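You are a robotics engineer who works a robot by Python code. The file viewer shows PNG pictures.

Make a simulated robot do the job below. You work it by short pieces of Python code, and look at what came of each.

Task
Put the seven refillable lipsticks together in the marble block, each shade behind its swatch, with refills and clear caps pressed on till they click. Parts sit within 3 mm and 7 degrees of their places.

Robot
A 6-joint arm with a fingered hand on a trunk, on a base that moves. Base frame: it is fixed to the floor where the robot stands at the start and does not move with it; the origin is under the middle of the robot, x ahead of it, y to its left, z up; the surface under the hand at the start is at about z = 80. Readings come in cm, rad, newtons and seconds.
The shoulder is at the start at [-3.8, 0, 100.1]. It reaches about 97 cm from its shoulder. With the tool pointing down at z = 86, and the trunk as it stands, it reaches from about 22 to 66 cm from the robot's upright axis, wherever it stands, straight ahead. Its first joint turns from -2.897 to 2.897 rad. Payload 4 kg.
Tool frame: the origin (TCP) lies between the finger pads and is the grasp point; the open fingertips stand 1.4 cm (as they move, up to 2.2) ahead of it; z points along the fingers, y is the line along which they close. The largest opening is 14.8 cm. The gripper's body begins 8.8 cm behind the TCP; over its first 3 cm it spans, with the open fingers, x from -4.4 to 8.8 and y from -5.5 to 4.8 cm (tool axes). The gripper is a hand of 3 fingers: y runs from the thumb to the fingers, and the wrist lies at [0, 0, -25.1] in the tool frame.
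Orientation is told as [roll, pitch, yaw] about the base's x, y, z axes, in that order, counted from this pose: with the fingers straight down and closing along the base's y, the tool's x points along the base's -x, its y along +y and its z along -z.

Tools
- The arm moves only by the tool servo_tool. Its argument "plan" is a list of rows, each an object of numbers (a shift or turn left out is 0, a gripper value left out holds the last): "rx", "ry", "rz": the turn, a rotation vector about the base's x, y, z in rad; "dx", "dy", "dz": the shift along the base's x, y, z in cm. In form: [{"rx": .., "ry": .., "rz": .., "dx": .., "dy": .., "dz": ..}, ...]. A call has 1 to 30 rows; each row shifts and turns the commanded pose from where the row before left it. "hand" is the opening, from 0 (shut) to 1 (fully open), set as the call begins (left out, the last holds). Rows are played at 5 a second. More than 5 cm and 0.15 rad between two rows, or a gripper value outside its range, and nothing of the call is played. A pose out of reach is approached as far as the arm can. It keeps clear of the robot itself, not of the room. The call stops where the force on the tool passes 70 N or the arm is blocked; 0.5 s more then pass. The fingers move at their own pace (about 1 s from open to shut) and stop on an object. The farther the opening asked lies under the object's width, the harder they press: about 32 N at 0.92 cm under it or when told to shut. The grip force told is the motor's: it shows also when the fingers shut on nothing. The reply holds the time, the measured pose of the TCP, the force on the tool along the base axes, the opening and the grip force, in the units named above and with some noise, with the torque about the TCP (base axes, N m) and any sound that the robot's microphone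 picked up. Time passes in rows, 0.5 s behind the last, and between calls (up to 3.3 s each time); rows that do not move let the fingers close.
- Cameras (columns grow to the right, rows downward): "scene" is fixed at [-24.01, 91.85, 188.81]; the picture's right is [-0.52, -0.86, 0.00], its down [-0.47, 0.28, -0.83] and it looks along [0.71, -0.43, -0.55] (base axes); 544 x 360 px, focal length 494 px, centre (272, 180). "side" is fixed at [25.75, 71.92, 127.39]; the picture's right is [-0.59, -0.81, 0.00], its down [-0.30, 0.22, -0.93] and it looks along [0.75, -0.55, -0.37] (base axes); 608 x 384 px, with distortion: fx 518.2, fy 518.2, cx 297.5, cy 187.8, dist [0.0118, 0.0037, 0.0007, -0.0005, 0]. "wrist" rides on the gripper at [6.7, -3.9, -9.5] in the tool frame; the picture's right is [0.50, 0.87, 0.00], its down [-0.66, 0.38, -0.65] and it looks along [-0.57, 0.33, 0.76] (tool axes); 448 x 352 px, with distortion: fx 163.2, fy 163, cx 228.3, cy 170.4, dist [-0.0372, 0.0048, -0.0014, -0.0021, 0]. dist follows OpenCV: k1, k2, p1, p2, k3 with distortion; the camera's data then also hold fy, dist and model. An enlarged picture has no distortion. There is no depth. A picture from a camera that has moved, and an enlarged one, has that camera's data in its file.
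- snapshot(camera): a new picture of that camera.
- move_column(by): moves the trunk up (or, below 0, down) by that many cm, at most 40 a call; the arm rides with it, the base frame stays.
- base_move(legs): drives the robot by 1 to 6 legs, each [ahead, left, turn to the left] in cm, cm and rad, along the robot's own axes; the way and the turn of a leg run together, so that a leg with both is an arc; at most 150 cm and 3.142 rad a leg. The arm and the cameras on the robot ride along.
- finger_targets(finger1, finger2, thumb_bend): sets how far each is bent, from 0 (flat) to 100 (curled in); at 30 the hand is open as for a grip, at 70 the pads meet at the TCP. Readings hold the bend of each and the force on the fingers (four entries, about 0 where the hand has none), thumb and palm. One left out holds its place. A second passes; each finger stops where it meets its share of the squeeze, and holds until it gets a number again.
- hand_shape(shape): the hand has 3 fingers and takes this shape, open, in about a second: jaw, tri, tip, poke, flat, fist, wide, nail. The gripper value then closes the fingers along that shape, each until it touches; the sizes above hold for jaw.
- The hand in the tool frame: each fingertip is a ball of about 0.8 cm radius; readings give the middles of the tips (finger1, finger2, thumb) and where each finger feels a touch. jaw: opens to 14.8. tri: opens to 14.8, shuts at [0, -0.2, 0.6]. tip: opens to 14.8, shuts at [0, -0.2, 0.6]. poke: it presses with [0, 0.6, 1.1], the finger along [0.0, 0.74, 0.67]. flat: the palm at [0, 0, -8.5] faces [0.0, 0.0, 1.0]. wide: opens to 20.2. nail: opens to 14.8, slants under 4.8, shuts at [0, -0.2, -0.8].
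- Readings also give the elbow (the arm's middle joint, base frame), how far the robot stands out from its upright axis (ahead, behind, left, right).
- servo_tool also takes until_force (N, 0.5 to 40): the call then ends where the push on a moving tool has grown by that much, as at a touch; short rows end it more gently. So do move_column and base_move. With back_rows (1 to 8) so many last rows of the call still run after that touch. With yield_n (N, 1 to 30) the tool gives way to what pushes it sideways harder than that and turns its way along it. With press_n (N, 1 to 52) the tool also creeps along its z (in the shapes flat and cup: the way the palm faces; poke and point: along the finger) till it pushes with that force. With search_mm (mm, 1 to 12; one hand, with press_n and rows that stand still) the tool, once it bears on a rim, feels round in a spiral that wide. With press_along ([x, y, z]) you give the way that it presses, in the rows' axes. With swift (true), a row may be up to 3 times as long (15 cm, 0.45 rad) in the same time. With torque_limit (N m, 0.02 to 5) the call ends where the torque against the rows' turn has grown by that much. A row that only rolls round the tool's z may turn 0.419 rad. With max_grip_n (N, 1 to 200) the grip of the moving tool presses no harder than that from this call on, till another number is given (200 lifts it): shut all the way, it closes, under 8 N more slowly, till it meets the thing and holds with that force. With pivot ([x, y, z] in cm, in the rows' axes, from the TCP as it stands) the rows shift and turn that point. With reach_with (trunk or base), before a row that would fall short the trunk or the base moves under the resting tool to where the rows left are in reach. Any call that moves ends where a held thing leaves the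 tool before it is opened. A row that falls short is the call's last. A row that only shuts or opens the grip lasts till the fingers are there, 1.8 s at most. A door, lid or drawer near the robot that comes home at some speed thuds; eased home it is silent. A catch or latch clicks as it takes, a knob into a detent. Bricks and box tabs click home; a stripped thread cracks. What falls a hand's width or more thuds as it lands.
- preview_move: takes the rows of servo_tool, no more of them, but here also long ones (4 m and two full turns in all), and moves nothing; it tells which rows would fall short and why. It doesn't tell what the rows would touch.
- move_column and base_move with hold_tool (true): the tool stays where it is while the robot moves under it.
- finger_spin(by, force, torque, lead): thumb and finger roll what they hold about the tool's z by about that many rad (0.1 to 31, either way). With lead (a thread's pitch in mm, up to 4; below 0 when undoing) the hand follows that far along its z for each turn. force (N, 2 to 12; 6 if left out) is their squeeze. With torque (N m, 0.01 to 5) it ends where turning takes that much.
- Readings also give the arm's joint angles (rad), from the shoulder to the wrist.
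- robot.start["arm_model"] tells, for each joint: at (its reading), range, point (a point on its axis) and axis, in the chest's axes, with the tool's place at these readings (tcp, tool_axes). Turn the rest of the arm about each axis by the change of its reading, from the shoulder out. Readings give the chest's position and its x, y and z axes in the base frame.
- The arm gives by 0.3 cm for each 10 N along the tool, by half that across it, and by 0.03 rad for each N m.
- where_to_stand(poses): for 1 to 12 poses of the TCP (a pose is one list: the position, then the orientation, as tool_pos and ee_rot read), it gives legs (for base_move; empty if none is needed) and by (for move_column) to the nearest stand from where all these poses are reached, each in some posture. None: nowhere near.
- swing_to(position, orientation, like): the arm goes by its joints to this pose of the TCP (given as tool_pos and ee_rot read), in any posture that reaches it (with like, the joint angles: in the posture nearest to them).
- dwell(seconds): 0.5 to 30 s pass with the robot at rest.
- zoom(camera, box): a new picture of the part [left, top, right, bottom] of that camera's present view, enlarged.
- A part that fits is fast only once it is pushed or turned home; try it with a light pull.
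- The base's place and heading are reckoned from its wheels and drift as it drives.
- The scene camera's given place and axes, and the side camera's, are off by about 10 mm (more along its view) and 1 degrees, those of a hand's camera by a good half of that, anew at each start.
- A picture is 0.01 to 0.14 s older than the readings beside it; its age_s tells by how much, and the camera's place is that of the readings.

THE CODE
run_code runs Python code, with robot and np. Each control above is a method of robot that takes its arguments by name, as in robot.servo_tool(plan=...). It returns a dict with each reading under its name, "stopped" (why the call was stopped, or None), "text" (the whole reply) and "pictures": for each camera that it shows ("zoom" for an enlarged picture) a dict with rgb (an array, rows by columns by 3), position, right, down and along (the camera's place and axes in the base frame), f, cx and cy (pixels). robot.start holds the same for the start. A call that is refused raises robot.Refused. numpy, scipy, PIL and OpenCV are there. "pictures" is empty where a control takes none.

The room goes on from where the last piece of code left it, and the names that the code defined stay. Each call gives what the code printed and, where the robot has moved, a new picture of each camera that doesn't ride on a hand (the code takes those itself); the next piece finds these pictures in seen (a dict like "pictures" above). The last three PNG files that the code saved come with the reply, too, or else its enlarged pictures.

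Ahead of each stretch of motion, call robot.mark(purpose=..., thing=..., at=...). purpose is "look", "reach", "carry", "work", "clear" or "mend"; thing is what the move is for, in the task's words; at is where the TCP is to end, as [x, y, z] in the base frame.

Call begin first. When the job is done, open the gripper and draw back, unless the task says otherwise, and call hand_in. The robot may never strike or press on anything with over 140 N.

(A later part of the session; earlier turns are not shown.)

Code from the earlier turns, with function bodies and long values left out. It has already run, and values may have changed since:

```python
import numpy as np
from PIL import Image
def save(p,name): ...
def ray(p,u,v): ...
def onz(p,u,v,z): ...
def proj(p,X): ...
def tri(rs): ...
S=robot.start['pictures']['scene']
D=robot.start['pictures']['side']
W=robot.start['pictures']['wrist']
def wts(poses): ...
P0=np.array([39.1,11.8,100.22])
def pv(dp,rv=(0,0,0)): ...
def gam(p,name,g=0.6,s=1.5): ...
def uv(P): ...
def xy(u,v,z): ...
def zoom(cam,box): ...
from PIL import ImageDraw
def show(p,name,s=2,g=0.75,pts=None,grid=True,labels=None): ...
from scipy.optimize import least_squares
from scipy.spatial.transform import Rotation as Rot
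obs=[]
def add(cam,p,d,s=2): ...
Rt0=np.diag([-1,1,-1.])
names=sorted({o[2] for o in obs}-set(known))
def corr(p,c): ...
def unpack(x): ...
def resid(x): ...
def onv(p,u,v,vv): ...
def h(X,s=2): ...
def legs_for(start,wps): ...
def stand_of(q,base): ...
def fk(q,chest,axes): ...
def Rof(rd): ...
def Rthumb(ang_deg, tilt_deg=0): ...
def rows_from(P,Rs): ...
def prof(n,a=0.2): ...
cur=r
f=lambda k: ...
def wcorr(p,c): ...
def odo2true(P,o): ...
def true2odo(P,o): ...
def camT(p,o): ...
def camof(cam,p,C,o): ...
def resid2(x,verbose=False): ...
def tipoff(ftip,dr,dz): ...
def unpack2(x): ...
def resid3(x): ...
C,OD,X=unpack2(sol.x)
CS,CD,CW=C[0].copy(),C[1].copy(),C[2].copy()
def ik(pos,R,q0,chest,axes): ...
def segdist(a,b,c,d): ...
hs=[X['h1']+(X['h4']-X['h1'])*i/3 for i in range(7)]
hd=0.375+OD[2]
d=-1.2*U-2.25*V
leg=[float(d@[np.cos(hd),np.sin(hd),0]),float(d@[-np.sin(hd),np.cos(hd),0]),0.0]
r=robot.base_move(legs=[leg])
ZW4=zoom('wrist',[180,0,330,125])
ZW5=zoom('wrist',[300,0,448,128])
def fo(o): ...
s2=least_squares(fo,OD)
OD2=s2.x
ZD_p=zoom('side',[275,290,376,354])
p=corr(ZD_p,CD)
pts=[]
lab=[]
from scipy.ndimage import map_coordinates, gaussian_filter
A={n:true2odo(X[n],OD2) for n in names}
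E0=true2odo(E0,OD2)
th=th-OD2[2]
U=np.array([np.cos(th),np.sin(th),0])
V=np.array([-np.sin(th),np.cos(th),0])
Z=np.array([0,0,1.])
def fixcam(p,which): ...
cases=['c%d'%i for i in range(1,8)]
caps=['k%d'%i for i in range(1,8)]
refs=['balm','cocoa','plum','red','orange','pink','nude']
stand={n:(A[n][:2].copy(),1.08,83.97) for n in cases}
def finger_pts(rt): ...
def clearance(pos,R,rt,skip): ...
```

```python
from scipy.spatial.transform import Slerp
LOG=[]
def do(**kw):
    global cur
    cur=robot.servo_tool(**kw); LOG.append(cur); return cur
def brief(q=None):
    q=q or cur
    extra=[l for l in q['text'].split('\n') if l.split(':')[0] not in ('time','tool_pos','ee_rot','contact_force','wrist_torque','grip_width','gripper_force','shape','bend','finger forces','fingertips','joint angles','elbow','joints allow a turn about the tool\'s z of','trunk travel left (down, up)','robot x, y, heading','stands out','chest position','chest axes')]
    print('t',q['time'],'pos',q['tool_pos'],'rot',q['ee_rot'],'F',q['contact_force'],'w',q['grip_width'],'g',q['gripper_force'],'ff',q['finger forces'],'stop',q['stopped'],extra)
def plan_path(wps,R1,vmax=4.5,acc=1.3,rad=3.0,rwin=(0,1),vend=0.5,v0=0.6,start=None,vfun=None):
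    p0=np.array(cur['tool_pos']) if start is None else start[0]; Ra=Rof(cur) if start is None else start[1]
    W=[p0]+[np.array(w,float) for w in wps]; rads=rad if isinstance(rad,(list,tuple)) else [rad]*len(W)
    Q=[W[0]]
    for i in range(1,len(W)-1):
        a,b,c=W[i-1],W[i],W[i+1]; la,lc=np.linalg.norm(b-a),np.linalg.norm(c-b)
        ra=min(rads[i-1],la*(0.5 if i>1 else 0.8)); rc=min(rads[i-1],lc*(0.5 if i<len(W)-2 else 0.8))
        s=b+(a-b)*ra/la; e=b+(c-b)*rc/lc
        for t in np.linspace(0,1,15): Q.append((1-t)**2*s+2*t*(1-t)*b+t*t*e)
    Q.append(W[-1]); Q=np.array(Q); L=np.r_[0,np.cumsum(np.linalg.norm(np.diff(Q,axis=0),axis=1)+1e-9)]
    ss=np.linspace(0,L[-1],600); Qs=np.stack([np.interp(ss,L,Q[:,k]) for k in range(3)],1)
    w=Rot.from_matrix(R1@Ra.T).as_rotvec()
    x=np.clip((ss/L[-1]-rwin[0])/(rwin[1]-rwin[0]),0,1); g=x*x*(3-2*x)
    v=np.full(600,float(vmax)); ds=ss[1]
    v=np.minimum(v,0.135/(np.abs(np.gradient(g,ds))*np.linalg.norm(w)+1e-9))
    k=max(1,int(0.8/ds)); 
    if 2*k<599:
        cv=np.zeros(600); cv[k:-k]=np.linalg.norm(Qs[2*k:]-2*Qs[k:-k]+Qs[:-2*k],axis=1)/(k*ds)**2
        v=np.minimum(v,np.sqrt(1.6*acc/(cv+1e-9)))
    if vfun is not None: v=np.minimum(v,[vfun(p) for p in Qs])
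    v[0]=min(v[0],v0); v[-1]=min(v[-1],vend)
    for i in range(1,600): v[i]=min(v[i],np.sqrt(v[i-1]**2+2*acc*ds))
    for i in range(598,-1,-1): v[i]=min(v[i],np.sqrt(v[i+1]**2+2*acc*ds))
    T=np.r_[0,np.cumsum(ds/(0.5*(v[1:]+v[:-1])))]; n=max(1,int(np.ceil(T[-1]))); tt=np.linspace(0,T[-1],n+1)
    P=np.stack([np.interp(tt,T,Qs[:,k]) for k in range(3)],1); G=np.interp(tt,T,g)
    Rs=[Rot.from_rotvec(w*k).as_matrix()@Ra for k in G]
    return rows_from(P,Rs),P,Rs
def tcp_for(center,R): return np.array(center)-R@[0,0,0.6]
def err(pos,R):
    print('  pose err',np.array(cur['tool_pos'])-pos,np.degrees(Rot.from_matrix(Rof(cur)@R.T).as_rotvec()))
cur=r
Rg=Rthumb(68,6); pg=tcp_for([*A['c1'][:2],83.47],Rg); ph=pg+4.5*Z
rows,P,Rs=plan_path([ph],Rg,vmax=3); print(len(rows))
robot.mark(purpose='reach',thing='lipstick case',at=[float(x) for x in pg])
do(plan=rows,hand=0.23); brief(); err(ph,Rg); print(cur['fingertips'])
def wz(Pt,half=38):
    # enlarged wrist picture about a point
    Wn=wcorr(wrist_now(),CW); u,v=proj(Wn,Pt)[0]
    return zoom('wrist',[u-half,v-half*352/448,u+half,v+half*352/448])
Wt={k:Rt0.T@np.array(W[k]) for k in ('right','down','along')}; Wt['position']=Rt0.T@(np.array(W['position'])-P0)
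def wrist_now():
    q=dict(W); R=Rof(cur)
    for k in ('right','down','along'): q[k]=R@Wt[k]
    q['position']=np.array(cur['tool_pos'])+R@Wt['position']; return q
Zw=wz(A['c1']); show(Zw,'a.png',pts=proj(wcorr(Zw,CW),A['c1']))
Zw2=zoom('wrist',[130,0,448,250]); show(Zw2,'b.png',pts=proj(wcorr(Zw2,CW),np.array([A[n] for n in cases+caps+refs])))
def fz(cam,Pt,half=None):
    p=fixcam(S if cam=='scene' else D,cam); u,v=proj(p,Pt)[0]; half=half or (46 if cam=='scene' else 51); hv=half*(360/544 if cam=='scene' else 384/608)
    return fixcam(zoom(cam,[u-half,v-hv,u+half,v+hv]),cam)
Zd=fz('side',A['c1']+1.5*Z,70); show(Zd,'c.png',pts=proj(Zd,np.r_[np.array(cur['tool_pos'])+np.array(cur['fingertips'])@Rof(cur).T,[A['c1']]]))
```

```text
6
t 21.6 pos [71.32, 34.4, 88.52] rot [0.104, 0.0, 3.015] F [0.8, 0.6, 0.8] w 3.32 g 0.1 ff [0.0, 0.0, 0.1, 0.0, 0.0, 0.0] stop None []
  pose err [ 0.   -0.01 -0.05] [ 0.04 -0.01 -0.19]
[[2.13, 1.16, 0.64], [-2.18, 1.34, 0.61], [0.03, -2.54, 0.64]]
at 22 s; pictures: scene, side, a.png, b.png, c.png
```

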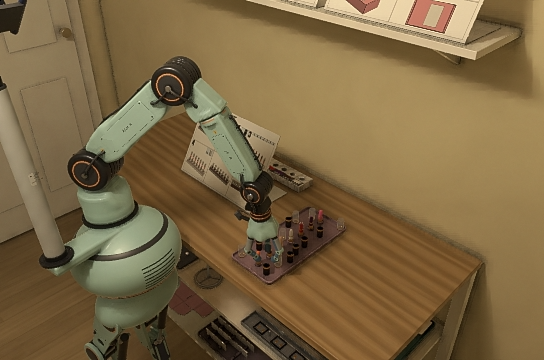

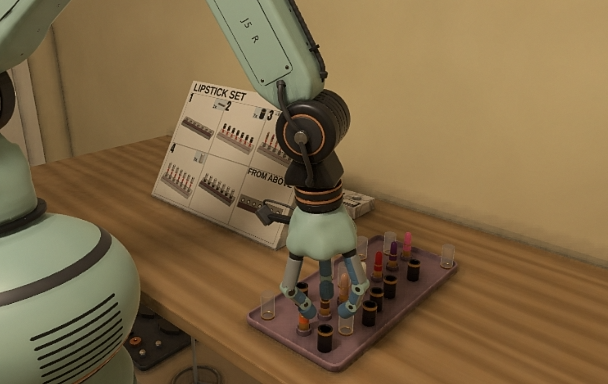

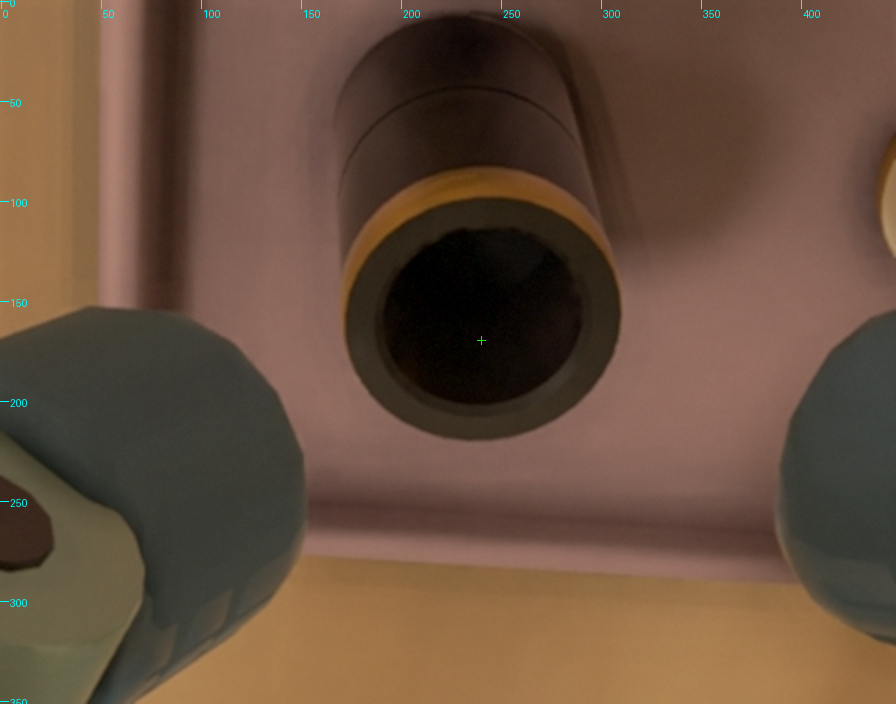

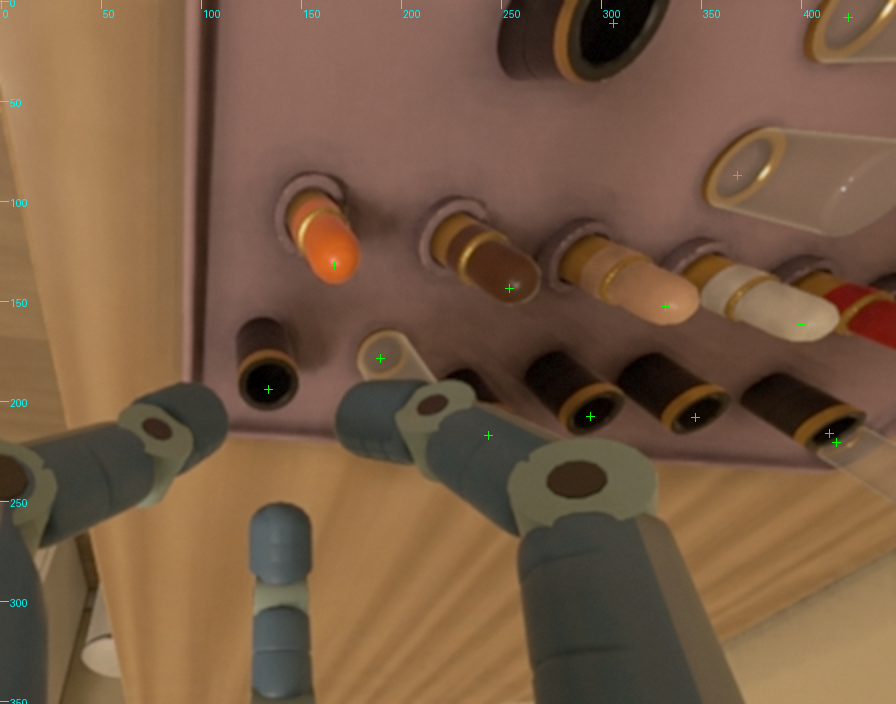

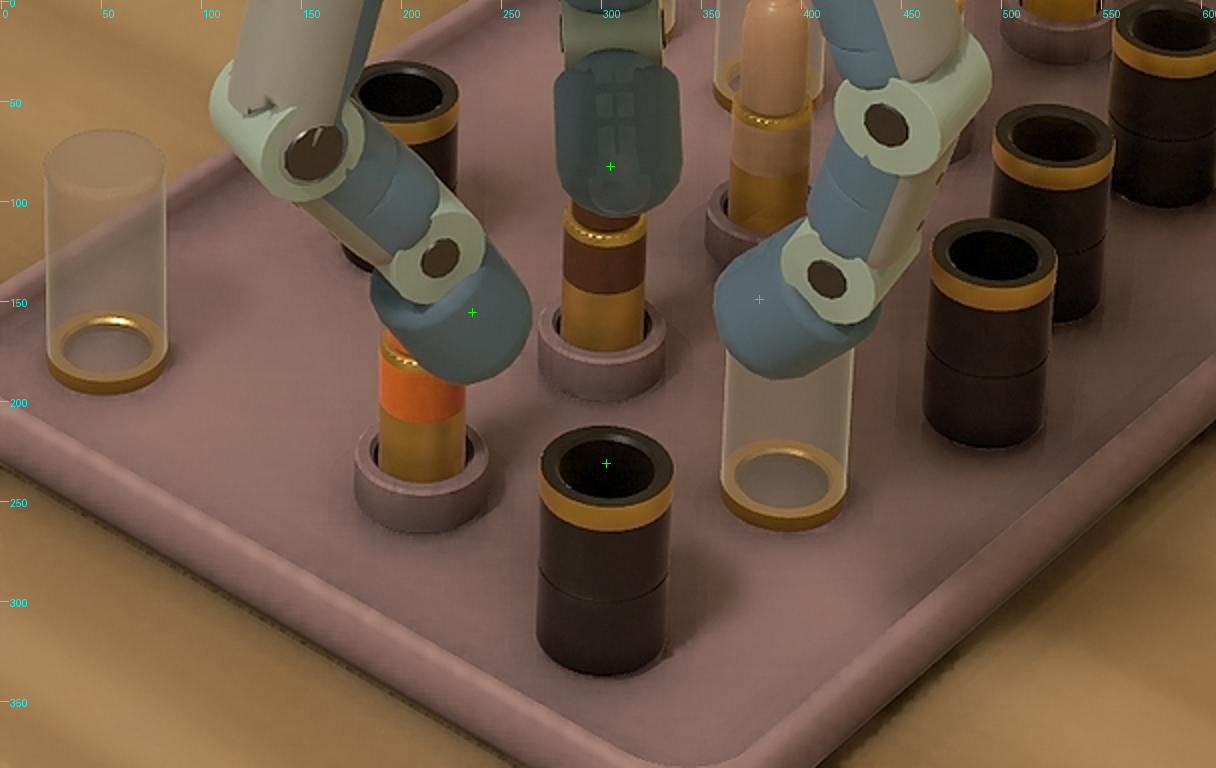

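```python
def basis(n):
    n=n/np.linalg.norm(n); a=np.cross(n,[1,0,0.]); a/=np.linalg.norm(a); return a,np.cross(n,a),n
def shape_pts(p,c,n,feats):
    # feats: ('c',height,radius,arc,pol) or ('s',h0,h1,radius,pol); returns 3D points, nearby outward points, polarity
    a,b,n=basis(n); o=np.array(p['position']); Pp=[];Tg=[];Ou=[];pol=[]
    w=o-c; ph0=np.arctan2(w@b,w@a); dist=np.hypot(w@a,w@b)
    for f in feats:
        if f[0]=='c':
            _,hh,rr,arc,pl=f[:5]
            lo,hi={'all':(0,360),'near':(-65,65),'far':(115,245)}.get(arc,arc) if isinstance(arc,str) else arc
            for t in np.radians(np.arange(lo+2.5,hi,5.0))+ph0:
                e=np.cos(t)*a+np.sin(t)*b; Pp.append(c+hh*n+rr*e); Tg.append(-np.sin(t)*a+np.cos(t)*b); Ou.append(e); pol.append(pl)
        else:
            _,h0,h1,rr,pl=f[:5]; dl=np.arccos(min(1,rr/dist))
            for sg in (-1,1):
                t=ph0+sg*dl; e=np.cos(t)*a+np.sin(t)*b
                for hh in np.linspace(h0,h1,12): Pp.append(c+hh*n+rr*e); Tg.append(n); Ou.append(e); pol.append(pl)
    return np.array(Pp),np.array(Tg),np.array(Ou),np.array(pol)
def finger_mask(p,Pp,rd,margin=0.12):
    # true where the line of sight to a point is free of the fingers
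    R=Rof(rd); t0=np.array(rd['tool_pos']); F=[]
    for tip in np.array(rd['fingertips']):
        rr=np.hypot(tip[0],tip[1]); e=np.array([tip[0]/rr,tip[1]/rr,0])
        K=np.array([[rr,tip[2]],[rr+0.85,tip[2]-1.5],[rr+2.4,tip[2]-3.9],[3.5,-7.5]])
        for a,b in zip(K[:-1],K[1:]):
            for t in np.linspace(0,1,8): k=a+t*(b-a); F.append(t0+R@(e*k[0]+[0,0,k[1]]))
    F=np.array(F); o=np.array(p['position']); Dv=Pp-o; Ln=np.linalg.norm(Dv,axis=1); Dv=Dv/Ln[:,None]
    s=np.clip((F-o)@Dv.T,0,Ln[None,:]); d=np.linalg.norm((F-o)[:,None,:]-s[:,:,None]*Dv[None],axis=2)
    return d.min(0)>0.95+margin
def prep(p,sig=1.0):
    if '_g' not in p: p['_g']=np.stack([gaussian_filter(np.sqrt(p['rgb'][...,k]/255.),sig) for k in range(3)],-1)
    return p['_g']
def edges(p,Pp,Tg,Ou,pol,win):
    g=prep(p); x=proj(p,Pp); t=proj(p,Pp+0.01*Tg)-x; t/=np.linalg.norm(t,axis=1)[:,None]; nn=np.stack([t[:,1],-t[:,0]],1)
    nn*=np.sign(np.sum(nn*(proj(p,Pp+0.01*Ou)-x),1)+1e-12)[:,None]
    ss=np.arange(-win-1,win+1.01,0.5); pr=0
    for dt in (-1.5,0,1.5):
        Sx=x[:,None,:]+ss[None,:,None]*nn[:,None,:]+dt*t[:,None,:]-0.5
        pr=pr+np.stack([map_coordinates(g[...,k],[Sx[...,1],Sx[...,0]],order=1,mode='nearest') for k in range(3)],-1)/3
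    d=(pr[:,2:]-pr[:,:-2]); s1=ss[1:-1]; mag=np.linalg.norm(d,axis=2); sg=d.sum(2)
    sc=np.where((pol[:,None]==0)|(sg*pol[:,None]>0),mag,0)
    j=np.argmax((sc*np.exp(-0.5*(s1/(1.2*win))**2))[:,1:-1],1)+1; i=np.arange(len(j))
    y0,y1,y2=sc[i,j-1],sc[i,j],sc[i,j+1]; den=y0-2*y1+y2; off=np.where(den<-1e-9,np.clip(0.5*(y0-y2)/np.where(den<-1e-9,den,-1),-1,1),0)
    e=x+(s1[j]+0.5*off)[:,None]*nn; H_,W_=g.shape[:2]
    ok=(y1>0.012)&(x[:,0]>3)&(x[:,0]<W_-3)&(x[:,1]>3)&(x[:,1]<H_-3)
    return e,nn,ok,y1
def efit(pics,model,x0,prior=None,wins=(12,8,5,3),rd=None,draw=None,mm=0.12):
    # model(x) -> list of (centre, axis, feats); pics: list of corrected pictures
    x=np.array(x0,float)
    def allpts(p,x):
        L=[shape_pts(p,c,n,f) for c,n,f in model(x)]; return [np.concatenate([l[k] for l in L]) for k in range(4)]
    for win in wins:
        E=[]
        for p in pics:
            Pp,Tg,Ou,pol=allpts(p,x); e,nn,ok,st=edges(p,Pp,Tg,Ou,pol,win)
            if rd is not None: ok&=finger_mask(p,Pp,rd,mm)
            E.append((e,nn,ok,np.minimum(1,st/0.04)))
        def res(x):
            r=[(np.sum((proj(p,allpts(p,x)[0])-e)*nn,1)*w)[ok] for p,(e,nn,ok,w) in zip(pics,E)]
            if prior is not None: r.append((x-np.array(x0))/np.array(prior))
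            return np.concatenate(r)
        s=least_squares(res,x,loss='cauchy',f_scale=max(0.6,win/5),x_scale=0.1,max_nfev=15); x=s.x
    n=sum(int(k[2].sum()) for k in E); med=float(np.median(np.abs(s.fun[:n]))) if n else 99
    if draw:
        p=pics[0]; a=((p['rgb']/255.)**0.65*255).astype(np.uint8); im=Image.fromarray(a).resize((a.shape[1]*2,a.shape[0]*2),Image.BICUBIC); d=ImageDraw.Draw(im)
        for (u,v),k in zip(proj(p,allpts(p,x)[0]),E[0][2]): d.ellipse([2*u-1.5,2*v-1.5,2*u+1.5,2*v+1.5],fill=(0,255,0) if k else (255,0,0))
        im.save(draw)
    return x,n,med
CASE_TOP=[('c',0,1.08,'all',1)]
# the same case from the fixed cameras and the hand camera
for nm,pp in (('side',[fz('side',A['c1'])]),('scene',[fz('scene',A['c1'])])):
    print(nm,efit(pp,lambda x:[(np.r_[x[:2],83.97],Z,[('c',0,x[2],'all',1)])],[*A['c1'][:2],1.08],wins=(6,4,3)))
Wc=wcorr(Zw,CW)
x,n,med=efit([Wc],lambda x:[(x[:3],Z,CASE_TOP)],A['c1'],wins=(16,10,5,3)); print(x,n,med,A['c1'])
x2,n,med=efit([Wc],lambda x:[(x[:3],Z,[('c',0,1.08,'all',1),('c',0,x[3],'all',1),('c',-x[4],1.08,'near',1),('s',-3,-0.8,1.08,1),('c',-x[5],1.08,'near',-1)])],[*x,0.775,3.33,0.5],wins=(6,4,3),draw='a.png'); print(x2,n,med)
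```

```text
side (array([71.26, 34.35,  1.07]), 72, 0.04816034185273138)
scene (array([71.24, 34.33,  1.06]), 72, 0.05373907195510583)
[71.38 34.34 83.88] 72 0.07328940086931157 [71.31 34.35 84.  ]
[71.38 34.34 83.87  0.77  3.26  0.47] 213 0.31299126996727794
at 22 s; pictures: a.png
```

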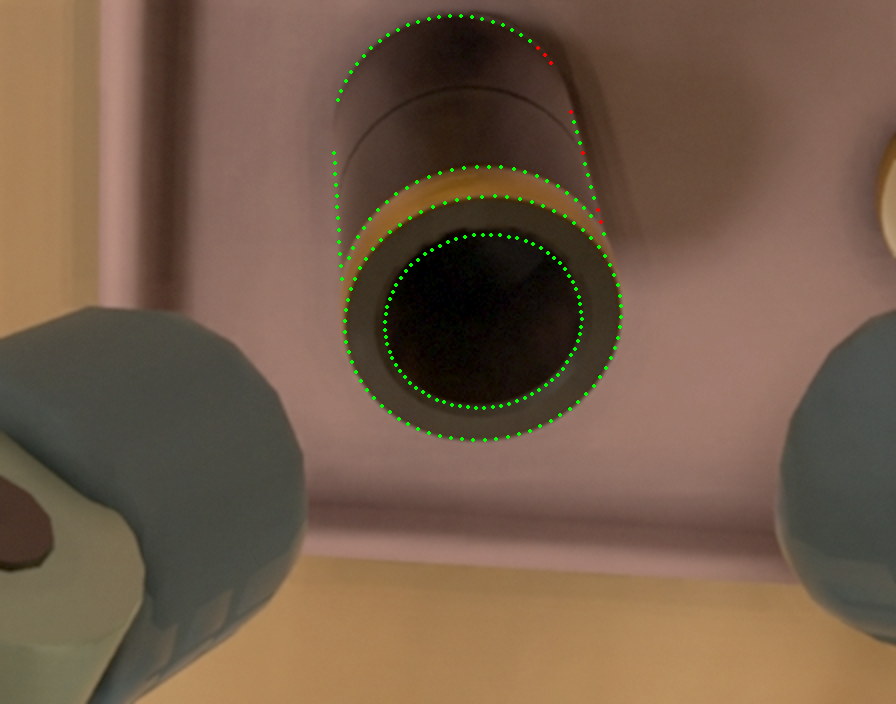

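```python
HE=[(Zw,dict(cur),'c1')]
Zall1=Zw2
pg=tcp_for([71.33,34.35,83.45],Rg)
rows,P,Rs=plan_path([pg],Rg,vmax=1.6,acc=0.7,vend=0.3); print(len(rows))
do(plan=rows); brief(); err(pg,Rg); print(cur['fingertips'])
Zw=wz(A['c1'],60); HE.append((Zw,dict(cur),'c1')); Wc=wcorr(Zw,CW)
x,n,med=efit([Wc],lambda x:[(x[:3],Z,[('c',0,1.07,'all',1)])],A['c1'],wins=(20,12,6,3),rd=cur,draw='a.png'); print(x,n,med)
Zd=fz('side',A['c1']); show(Zd,'c.png',pts=proj(Zd,np.r_[np.array(cur['tool_pos'])+np.array(cur['fingertips'])@Rof(cur).T,[A['c1']]]))
```

```text
4
t 22.7 pos [71.35, 34.48, 84.08] rot [0.1, -0.001, 3.016] F [-0.3, -0.3, 0.5] w 3.32 g 0.0 ff [0.1, 0.0, 0.0, 0.0, 0.0, 0.0] stop None []
  pose err [0.01 0.07 0.03] [ 0.28  0.02 -0.14]
[[2.13, 1.16, 0.64], [-2.18, 1.34, 0.61], [0.03, -2.54, 0.64]]
[70.25 33.5  82.33] 64 0.6314201988927864
at 23 s; pictures: scene, side, a.png, c.png
```

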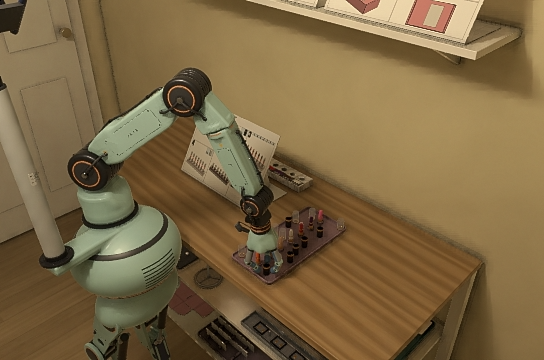

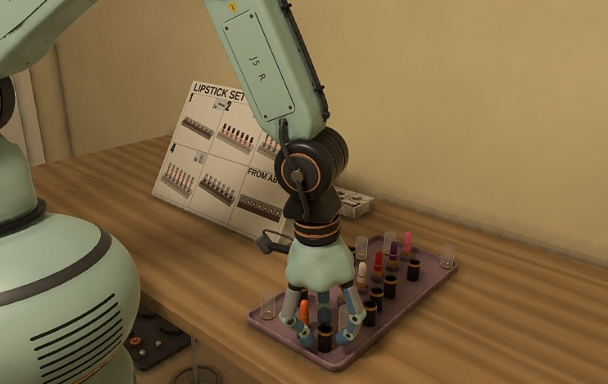

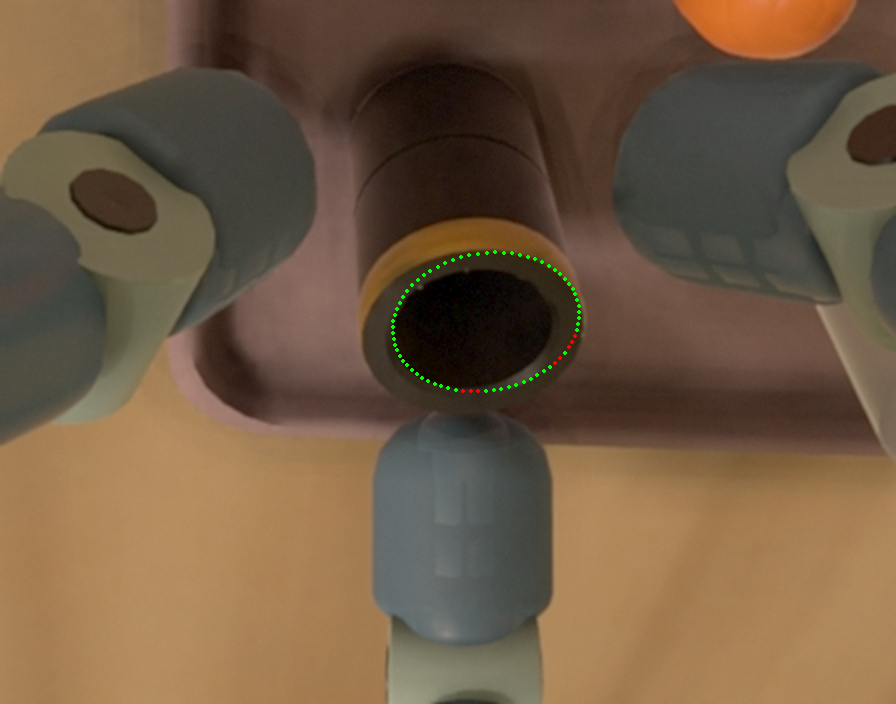

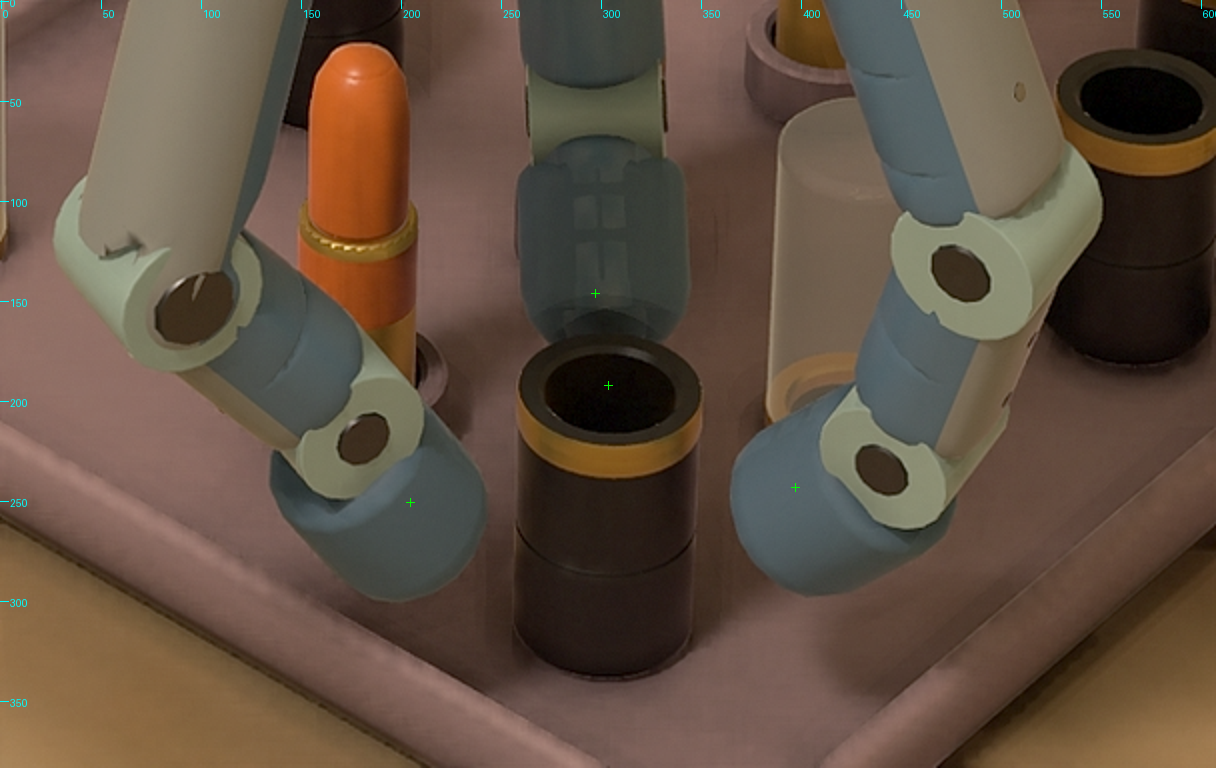

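```python
def score(p,c,n,feats,rd,shifts):
    Pp,Tg,Ou,pol=shape_pts(p,c,n,feats); g=prep(p).sum(2)
    ok=finger_mask(p,Pp,rd) if rd is not None else np.ones(len(Pp),bool)
    x=proj(p,Pp); t=proj(p,Pp+0.01*Tg)-x; t/=np.linalg.norm(t,axis=1)[:,None]; nn=np.stack([t[:,1],-t[:,0]],1); nn*=np.sign(np.sum(nn*(proj(p,Pp+0.01*Ou)-x),1)+1e-12)[:,None]
    x,nn,pol=x[ok],nn[ok],pol[ok]; out=[]
    for s in shifts:
        a=x+s+2*nn-.5; b=x+s-2*nn-.5
        d=map_coordinates(g,a.T[::-1],order=1,mode='nearest')-map_coordinates(g,b.T[::-1],order=1,mode='nearest')
        d=np.where(pol==0,np.abs(d),d*pol); out.append(np.mean(np.clip(d,-0.15,0.15)))
    return np.array(out)
def coarse(p,c,n,feats,rd=None,rng=30):
    sh=np.array([(a,b) for a in np.arange(-rng,rng+1,2.) for b in np.arange(-rng,rng+1,2.)])
    sc=score(p,c,n,feats,rd,sh); s=sh[np.argmax(sc)]; u,v=proj(p,c)[0]+s
    return onz(p,u,v,c[2])
RC=1.07
CASE=[('c',0,RC,'all',1),('c',-0.47,RC,'near',-1)]
c0=coarse(Wc,A['c1'],Z,CASE,cur); x,n,med=efit([Wc],lambda x:[(x[:3],Z,CASE)],c0,wins=(5,3,3),rd=cur); print('before',x,n,med)
robot.mark(purpose='reach',thing='lipstick case',at=[float(x) for x in pg])
do(plan=[dict(dx=0)],hand=0.0,max_grip_n=12); brief(); print(cur['fingertips'],cur['bend'])
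Zw=wz(A['c1'],60); Wc=wcorr(Zw,CW)
CASEFULL=CASE+[('c',-3.27,RC,'near',1),('s',-3,-0.8,RC,1)]
def axis_of(x): 
    n=np.array([x[3],x[4],1.]); return n/np.linalg.norm(n)
c0=coarse(Wc,A['c1'],Z,CASE,cur); x,n,med=efit([Wc],lambda x:[(x[:3],axis_of(x),CASEFULL)],[*c0,0,0],wins=(6,4,3),rd=cur,draw='a.png',mm=0); print('after',x[:3],np.degrees(x[3:]),n,med)
Zd=fz('side',A['c1']); show(Zd,'c.png',pts=proj(Zd,np.r_[np.array(cur['tool_pos'])+np.array(cur['fingertips'])@Rof(cur).T,[A['c1']]]))
```

```text
before [71.38 34.38 83.97] 92 0.09442184324535424
t 24.2 pos [71.36, 34.43, 84.11] rot [0.103, -0.002, 3.023] F [0.0, 0.4, 0.3] w 1.74 g 11.8 ff [11.6, 11.2, 0.0, 0.0, 10.8, 0.1] stop None ['mean force: [-0.23, -0.07, 0.28]', 'touch: [[0.89, 0.51, 0.61], [-0.92, 0.48, 0.59], [0.02, -1.16, 0.56]]']
[[1.32, 0.67, 0.63], [-1.42, 0.71, 0.65], [0.04, -1.6, 0.41]] [66.0, 66.0, 65.0]
after [71.32 34.46 83.98] [0.86 2.63] 68 0.1443594747135401
at 24 s; pictures: scene, side, a.png, c.png
```

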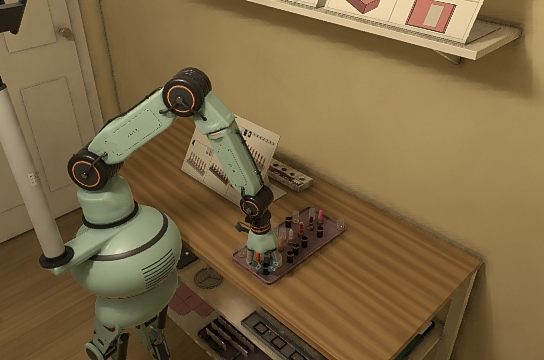

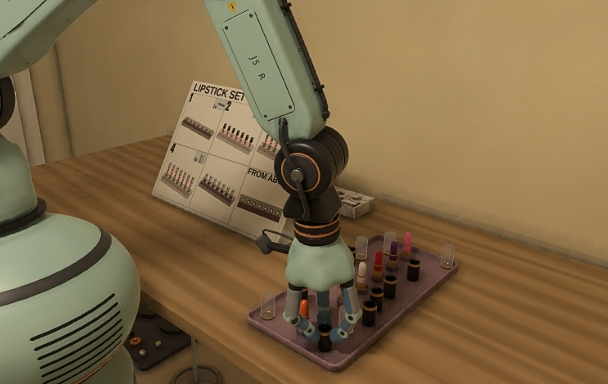

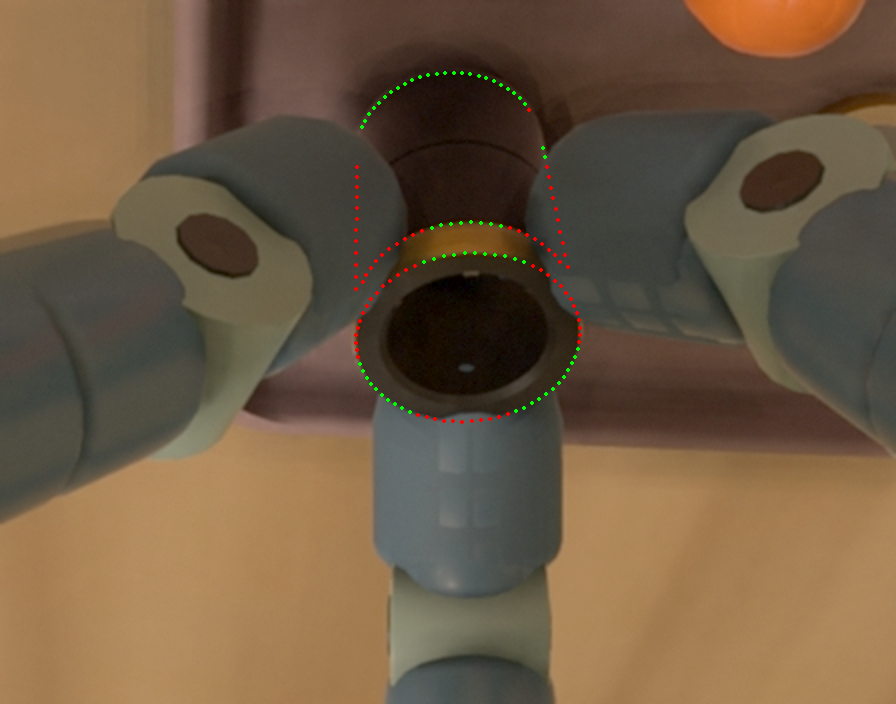

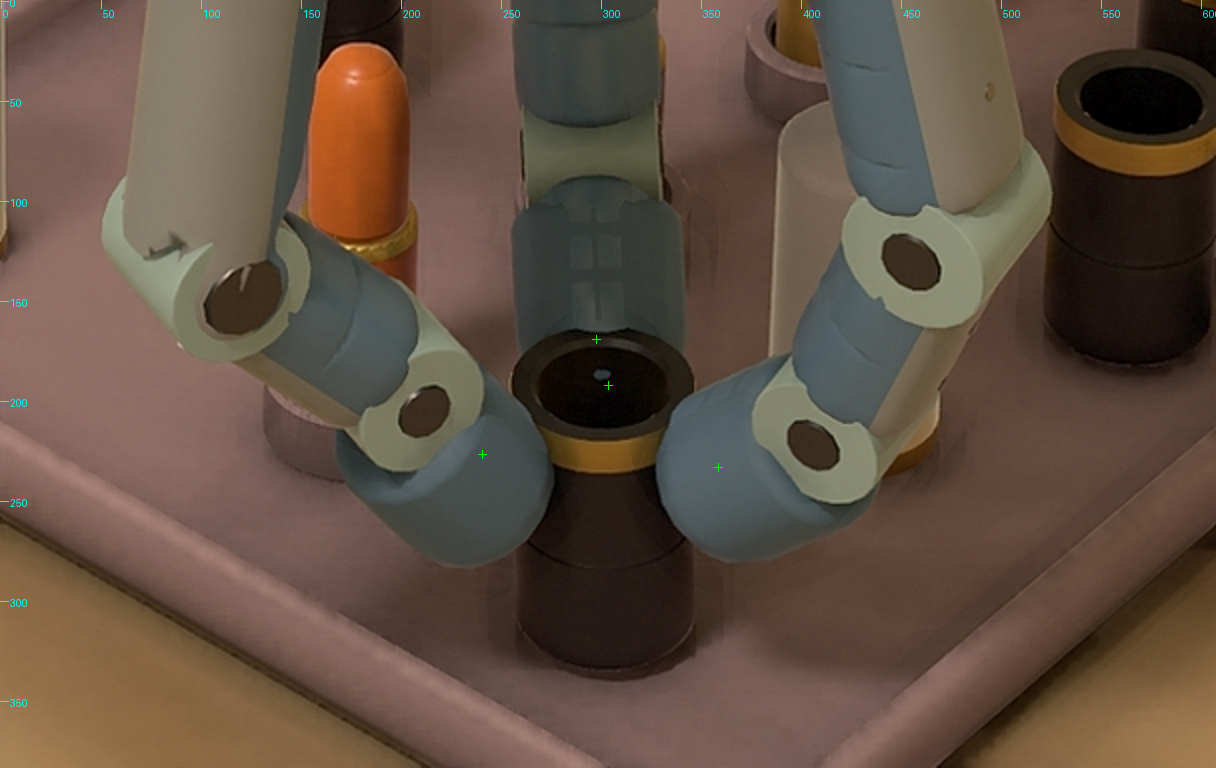

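```python
def uvz(P):
    P=np.atleast_2d(P); Q=P-E0; return np.stack([Q@U,Q@V,P[:,2]],1)
def slab_dist(Q,u0,u1,a,b):
    a=np.array(a);b=np.array(b); w=b-a; s=np.clip((Q[:,1:]-a)@w/(w@w),0,1)[:,None]
    d=np.linalg.norm(Q[:,1:]-(a+s*w),axis=1); du=np.maximum(np.maximum(u0-Q[:,0],Q[:,0]-u1),0); return np.hypot(d,du)
cdir=np.array([6.7,-3.9,0])/7.75
HS=[(0,0,-10.5,4.6),(0,0,-13,4.0),(0,0,-16,3.6),(0,0,-19,3.6),(0,0,-22,3.8),(0,0,-25.1,4.8),(*(cdir*8.5)[:2],-10.5,1.9),(*(cdir*6)[:2],-10.8,1.0),(*(cdir*8.4)[:2],-12.6,0.8),(*(cdir*6)[:2],-13.3,0.6)]
HS+=[(3.4*np.cos(a),3.4*np.sin(a),-9.8,1.6) for a in np.radians([30,150,270])]
HS=np.array(HS)
QL=[None]
def check(P,Rs,held=None,skip=(),rt=2.5,verbose=True):
    # held: (length below the TCP, radius)
    q=np.array(cur['joint angles']); chs,ax=cur['chest position'],cur['chest axes']; out=dict(card=(99,0),wall=(99,0),things=(99,0,None),arm=(99,0),reach=(0,0),held=(99,0,None),dq=0)
    for i,(p,R) in enumerate(zip(P,Rs)):
        Cc=np.r_[HS[:,:3],finger_pts(rt)]@R.T+p; rad=np.r_[HS[:,3],np.full(63,0.95)]; Q=uvz(Cc)
        d=np.minimum(slab_dist(Q,64.9,107,(-25.2,80.5),(-39.8,106.7)),slab_dist(Q,73,99,(-43.3,80.5),(-39.8,106.7)))-rad-0.25
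        if d.min()<out['card'][0]: out['card']=(round(d.min(),1),i)
        d=Q[:,1]+61.3-rad
        if d.min()<out['wall'][0]: out['wall']=(round(d.min(),1),i)
        c,nm=clearance(p,R,rt,skip)
        if c<out['things'][0]: out['things']=(round(c,2),i,nm)
        if held:
            for n,(cc,rr,zt) in stand.items():
                if n in skip: continue
                d=np.hypot(max(np.linalg.norm(p[:2]-cc)-rr-held[1],0),max(p[2]-held[0]-zt,0))
                if d<out['held'][0]: out['held']=(round(d,2),i,n)
        q1,e=ik(p,R,q,chs,ax); out['dq']=max(out['dq'],round(np.abs(q1-q).max(),2)); q=q1; o,_,_=fk(q,chs,ax); d=np.linalg.norm(o[5]-o[1])+e
        if d>out['reach'][0]: out['reach']=(round(d,1),i)
        d=segdist(o[4],o[5],A['ct1'],A['ct2'])-3.5
        if d<out['arm'][0]: out['arm']=(round(d,1),i)
    if verbose: print(len(P)-1,'rows',{k:(tuple(float(x) if isinstance(x,(float,np.floating)) else x for x in v) if isinstance(v,tuple) else float(v)) for k,v in out.items()})
    return out
SH=fk(cur['joint angles'],cur['chest position'],cur['chest axes'])[0][1]; print('shoulder',uv(SH),SH[2])
def vfun(p):
    d=np.hypot(*(p-SH)[:2]); return float(np.interp(d,[62,71],[4.6,2.6]))
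p=np.array(cur['tool_pos']); Rh=Rthumb(90,6)
ph=tcp_for([*A['h1'][:2],88.9],Rh)
for wp in ([xy(52,-45.5,91),xy(58,-50,90.5)],[xy(53,-46,91)],[xy(53.5,-47,91)]):
    rows,P,Rs=plan_path([np.r_[p[:2],91.5]]+wp+[ph],Rh,rad=[3.5,6,4],rwin=(0.12,0.75),vfun=vfun)
    check(P,Rs,held=(3.5,1.08),skip=['c1'],rt=1.6)
print(uvz(P))
```

```text
shoulder [80.   20.16] 115.1961
20 rows {'card': (3.4, 14), 'wall': (5.8, 20), 'things': (1.27, 0, 'orange'), 'arm': (7.1, 20), 'reach': (71.1, 20), 'held': (1.71, 7, 'balm'), 'dq': 0.15}
19 rows {'card': (2.6, 13), 'wall': (5.8, 19), 'things': (1.27, 0, 'orange'), 'arm': (7.1, 19), 'reach': (71.1, 19), 'held': (1.71, 7, 'balm'), 'dq': 0.15}
20 rows {'card': (2.7, 14), 'wall': (5.8, 20), 'things': (1.27, 0, 'orange'), 'arm': (7.1, 20), 'reach': (71.1, 20), 'held': (1.75, 8, 'balm'), 'dq': 0.14}
[[ 39.95  -7.62  84.11]
 [ 39.95  -7.62  85.27]
 [ 39.95  -7.62  87.6 ]
 [ 40.13  -8.14  90.21]
 [ 40.76  -9.98  91.38]
 [ 41.85 -13.14  91.43]
 [ 43.22 -17.13  91.38]
 [ 44.62 -21.18  91.33]
 [ 46.01 -25.23  91.28]
 [ 47.4  -29.27  91.23]
 [ 48.79 -33.32  91.17]
 [ 50.12 -37.19  91.12]
 [ 51.28 -40.54  91.08]
 [ 52.42 -43.36  91.02]
 [ 53.88 -45.59  90.89]
 [ 55.63 -47.34  90.7 ]
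 [ 57.67 -48.71  90.46]
 [ 59.89 -49.74  90.17]
 [ 62.15 -50.71  89.88]
 [ 64.14 -51.57  89.62]
 [ 65.11 -51.99  89.5 ]]
at 24 s; pictures: none, as the robot has not moved
```

```python
del stand['c1']
rows,P,Rs=plan_path([np.r_[p[:2],91.5],xy(52,-45.5,91),xy(58,-50,90.5),ph],Rh,rad=[3.5,6,4],rwin=(0.12,0.75),vfun=vfun)
robot.mark(purpose='carry',thing='lipstick case',at=[float(x) for x in ph-4.6*Z])
do(plan=rows); brief(); err(ph,Rh); print(cur['fingertips'],cur['joint angles'],cur['chest position'])
tc=np.array(cur['tool_pos'])
Zw=wz(tc-2.5*Z,62); Wc=wcorr(Zw,CW); show(Zw,'a.png',pts=proj(Wc,A['h1']))
Zall=zoom('wrist',[0,0,448,352]); show(Zall,'b.png',pts=proj(wcorr(Zall,CW),np.array([A['h%d'%i] for i in range(1,5)]+[A['bft'],A['bbt'],A['pl2']])))
Zd=fz('side',A['h1']+3*Z); show(Zd,'c.png',pts=proj(Zd,np.r_[np.array(cur['tool_pos'])+np.array(cur['fingertips'])@Rof(cur).T,[A['h1']]]))
```

```text
t 28.7 pos [107.2, -1.86, 89.45] rot [0.112, 0.004, -2.882] F [-0.6, -0.7, -0.2] w 1.69 g 11.9 ff [10.6, 10.9, 0.0, 0.1, 10.8, 0.1] stop None ['touch: [[0.83, 0.37, 0.6], [-0.86, 0.49, 0.63], [0.02, -1.11, 0.63]]']
  pose err [ 0.09  0.09 -0.05] [-0.34 -0.33 -0.07]
[[1.32, 0.67, 0.63], [-1.43, 0.72, 0.57], [0.04, -1.6, 0.41]] [1.89, 1.314, 0.0, 0.623, 0.134, 1.129, -0.257] [100.1, 70.52, 115.5]
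at 29 s; pictures: scene, side, a.png, b.png, c.png
```

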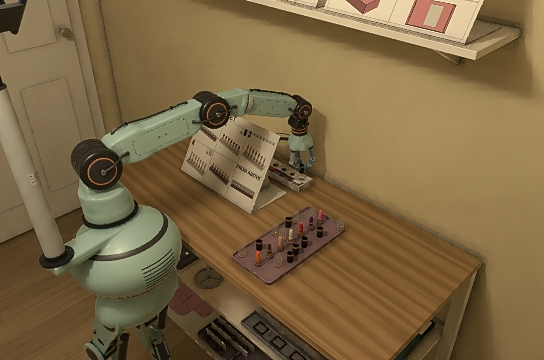

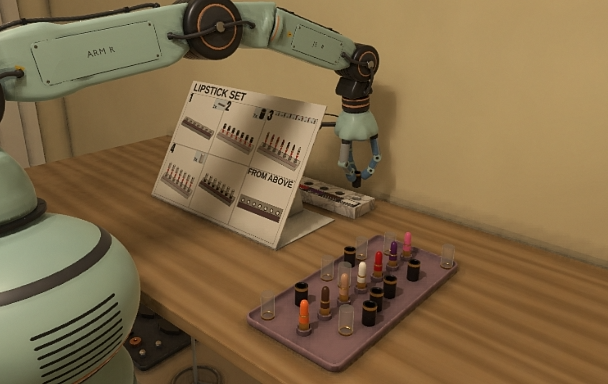

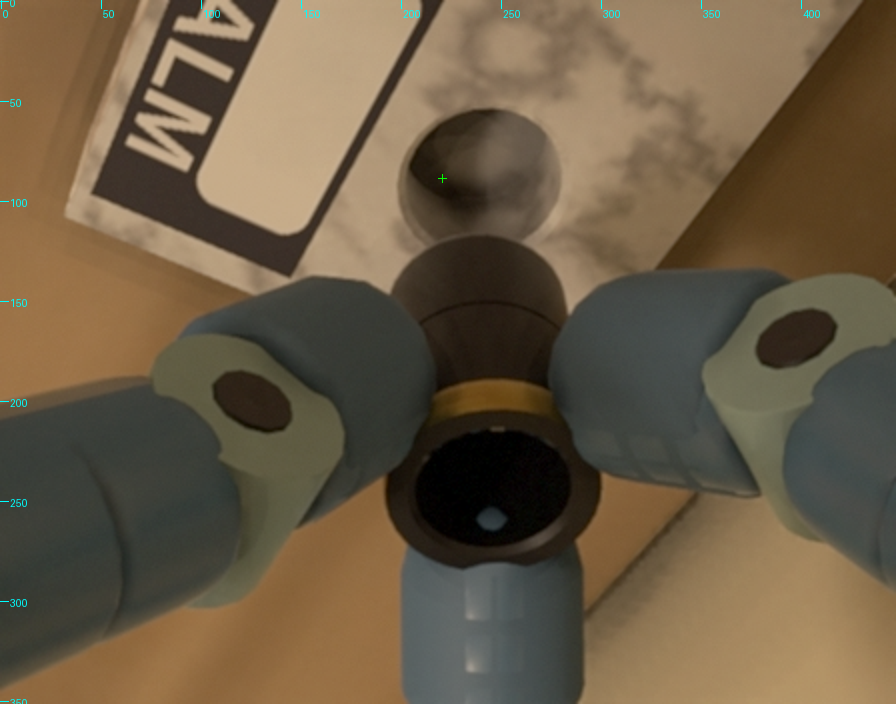

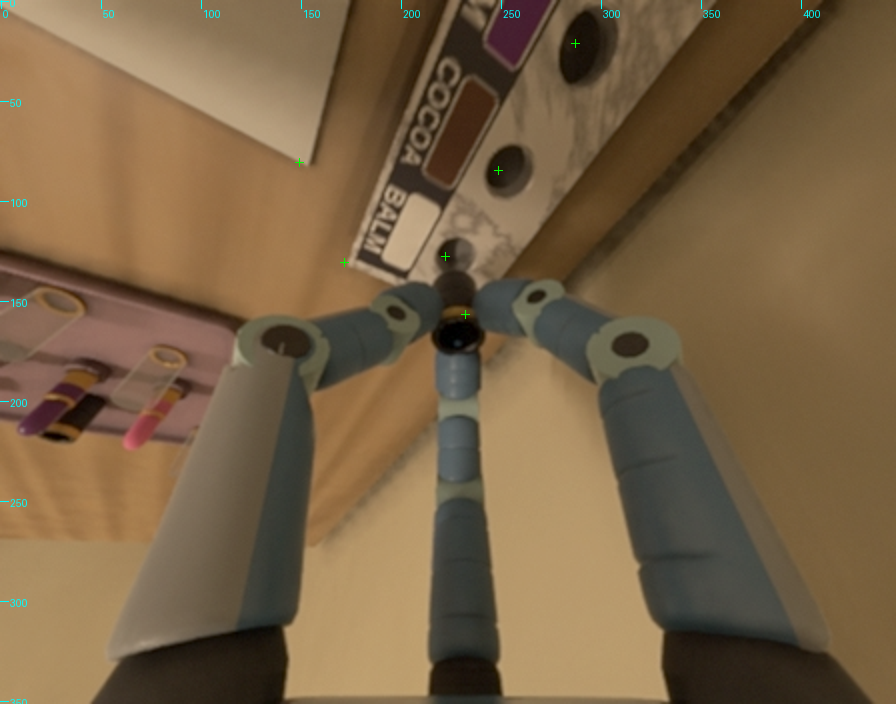

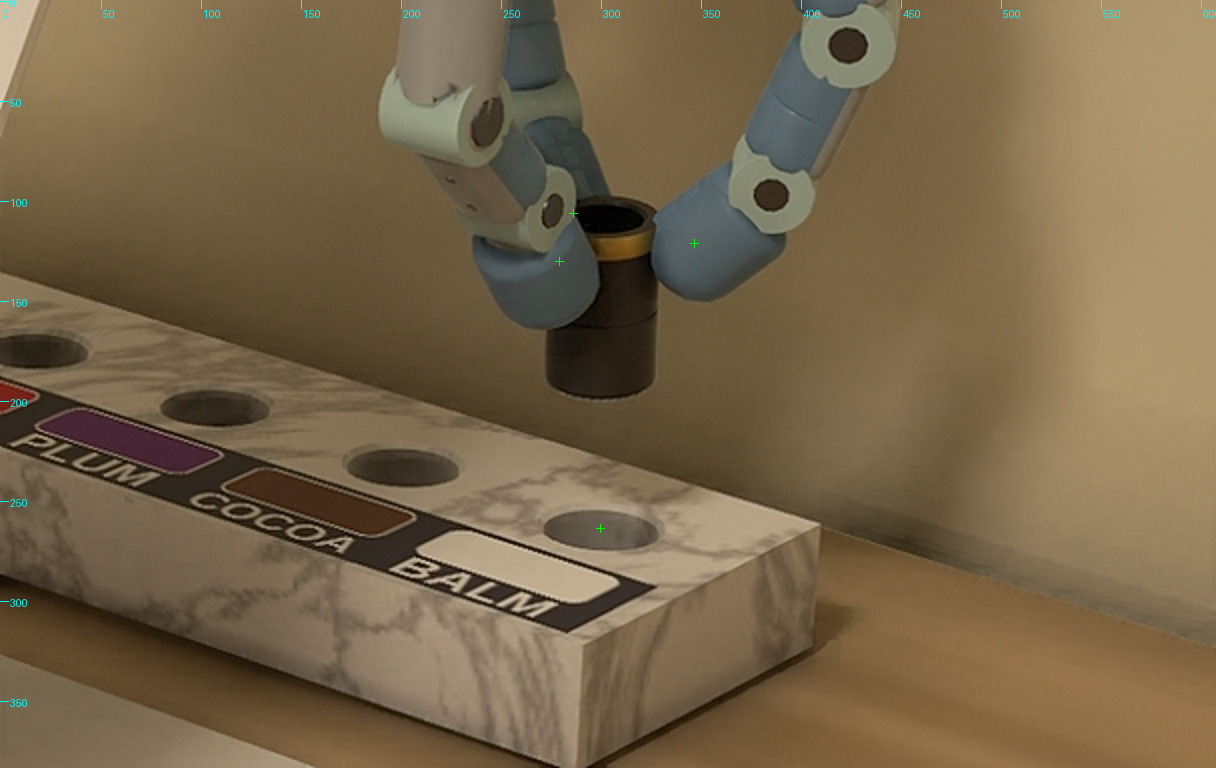

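```python
def fit_held(feats,top_tool,draw=None,half=45,mm=0.0,n0=None):
    R=Rof(cur); t=np.array(cur['tool_pos']); c=t+R@np.array(top_tool)
    p=wcorr(wz(c-1.3*Z,half),CW)
    n0=np.array([0,0,1.]) if n0 is None else n0
    c0=coarse(p,c,n0,feats,cur,20)
    x,n,med=efit([p],lambda x:[(x[:3],axis_of(x),feats)],[*c0,n0[0],n0[1]],wins=(10,6,4,3),rd=cur,draw=draw,mm=mm)
    return x,n,med,p
x,n,med,p=fit_held(CASEFULL,[0,0,0.1],'a.png')
R=Rof(cur); t=np.array(cur['tool_pos']); ax=axis_of(x)
print('held top',x[:3],'tool frame',R.T@(x[:3]-t),'tilt uv',np.degrees([ax@U,ax@V]),'bottom',uvz(x[:3]-3.3*ax),n,med)
HELD=(x[:3],ax)
Zd=fz('side',A['h1']+3*Z); Zs=fz('scene',A['h1']+3*Z)
xs,n,med=efit([Zd,Zs],lambda x:[(x[:3],axis_of(x),CASEFULL)],x,wins=(8,5,3),rd=cur,mm=0.1,draw='c.png'); a2=axis_of(xs)
print('fixed cams',xs[:3],np.degrees([a2@U,a2@V]),uvz(xs[:3]-3.3*a2),n,med)
PH={}
for k in ('h1','h2','h3'):
    p=wcorr(wz(A[k]-0.5*V),CW); PH[k]=p
    c0=coarse(p,A[k]-0.5*V,Z,[('c',0,1.15,'all',1)],cur,30); print(k,uvz(c0))
im=np.concatenate([PH[k]['rgb'] for k in PH],1); Image.fromarray(((im/255.)**0.7*255).astype(np.uint8)).save('b.png')
```

```text
held top [107.15  -1.96  89.46] tool frame [-0.08  0.09 -0.  ] tilt uv [0.28 3.59] bottom [[ 65.13 -52.22  86.17]] 70 0.13977816588042682
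fixed cams [107.1   -1.48  89.45] [3.66 3.7 ] [[ 65.01 -51.75  86.16]] 145 0.44384136864045753
h1 [[ 65.23 -52.6   82.94]]
h2 [[ 70.01 -52.62  82.94]]
Traceback (most recent call last):
  File "code37", line 18, in <module>
    p=wcorr(wz(A[k]-0.5*V),CW); PH[k]=p
            ~~^^^^^^^^^^^^
  File "code31", line 49, in wz
    return zoom('wrist',[u-half,v-half*352/448,u+half,v+half*352/448])
  File "code10", line 3, in zoom
    return robot.zoom(camera=cam,box=[float(b) for b in box])['pictures']['zoom']
           ~~~~~~~~~~^^^^^^^^^^^^^^^^^^^^^^^^^^^^^^^^^^^^^^^^
Refused: -6.786074550359839 is not a number from 0 to 352
at 29 s; pictures: a.png, c.png
```

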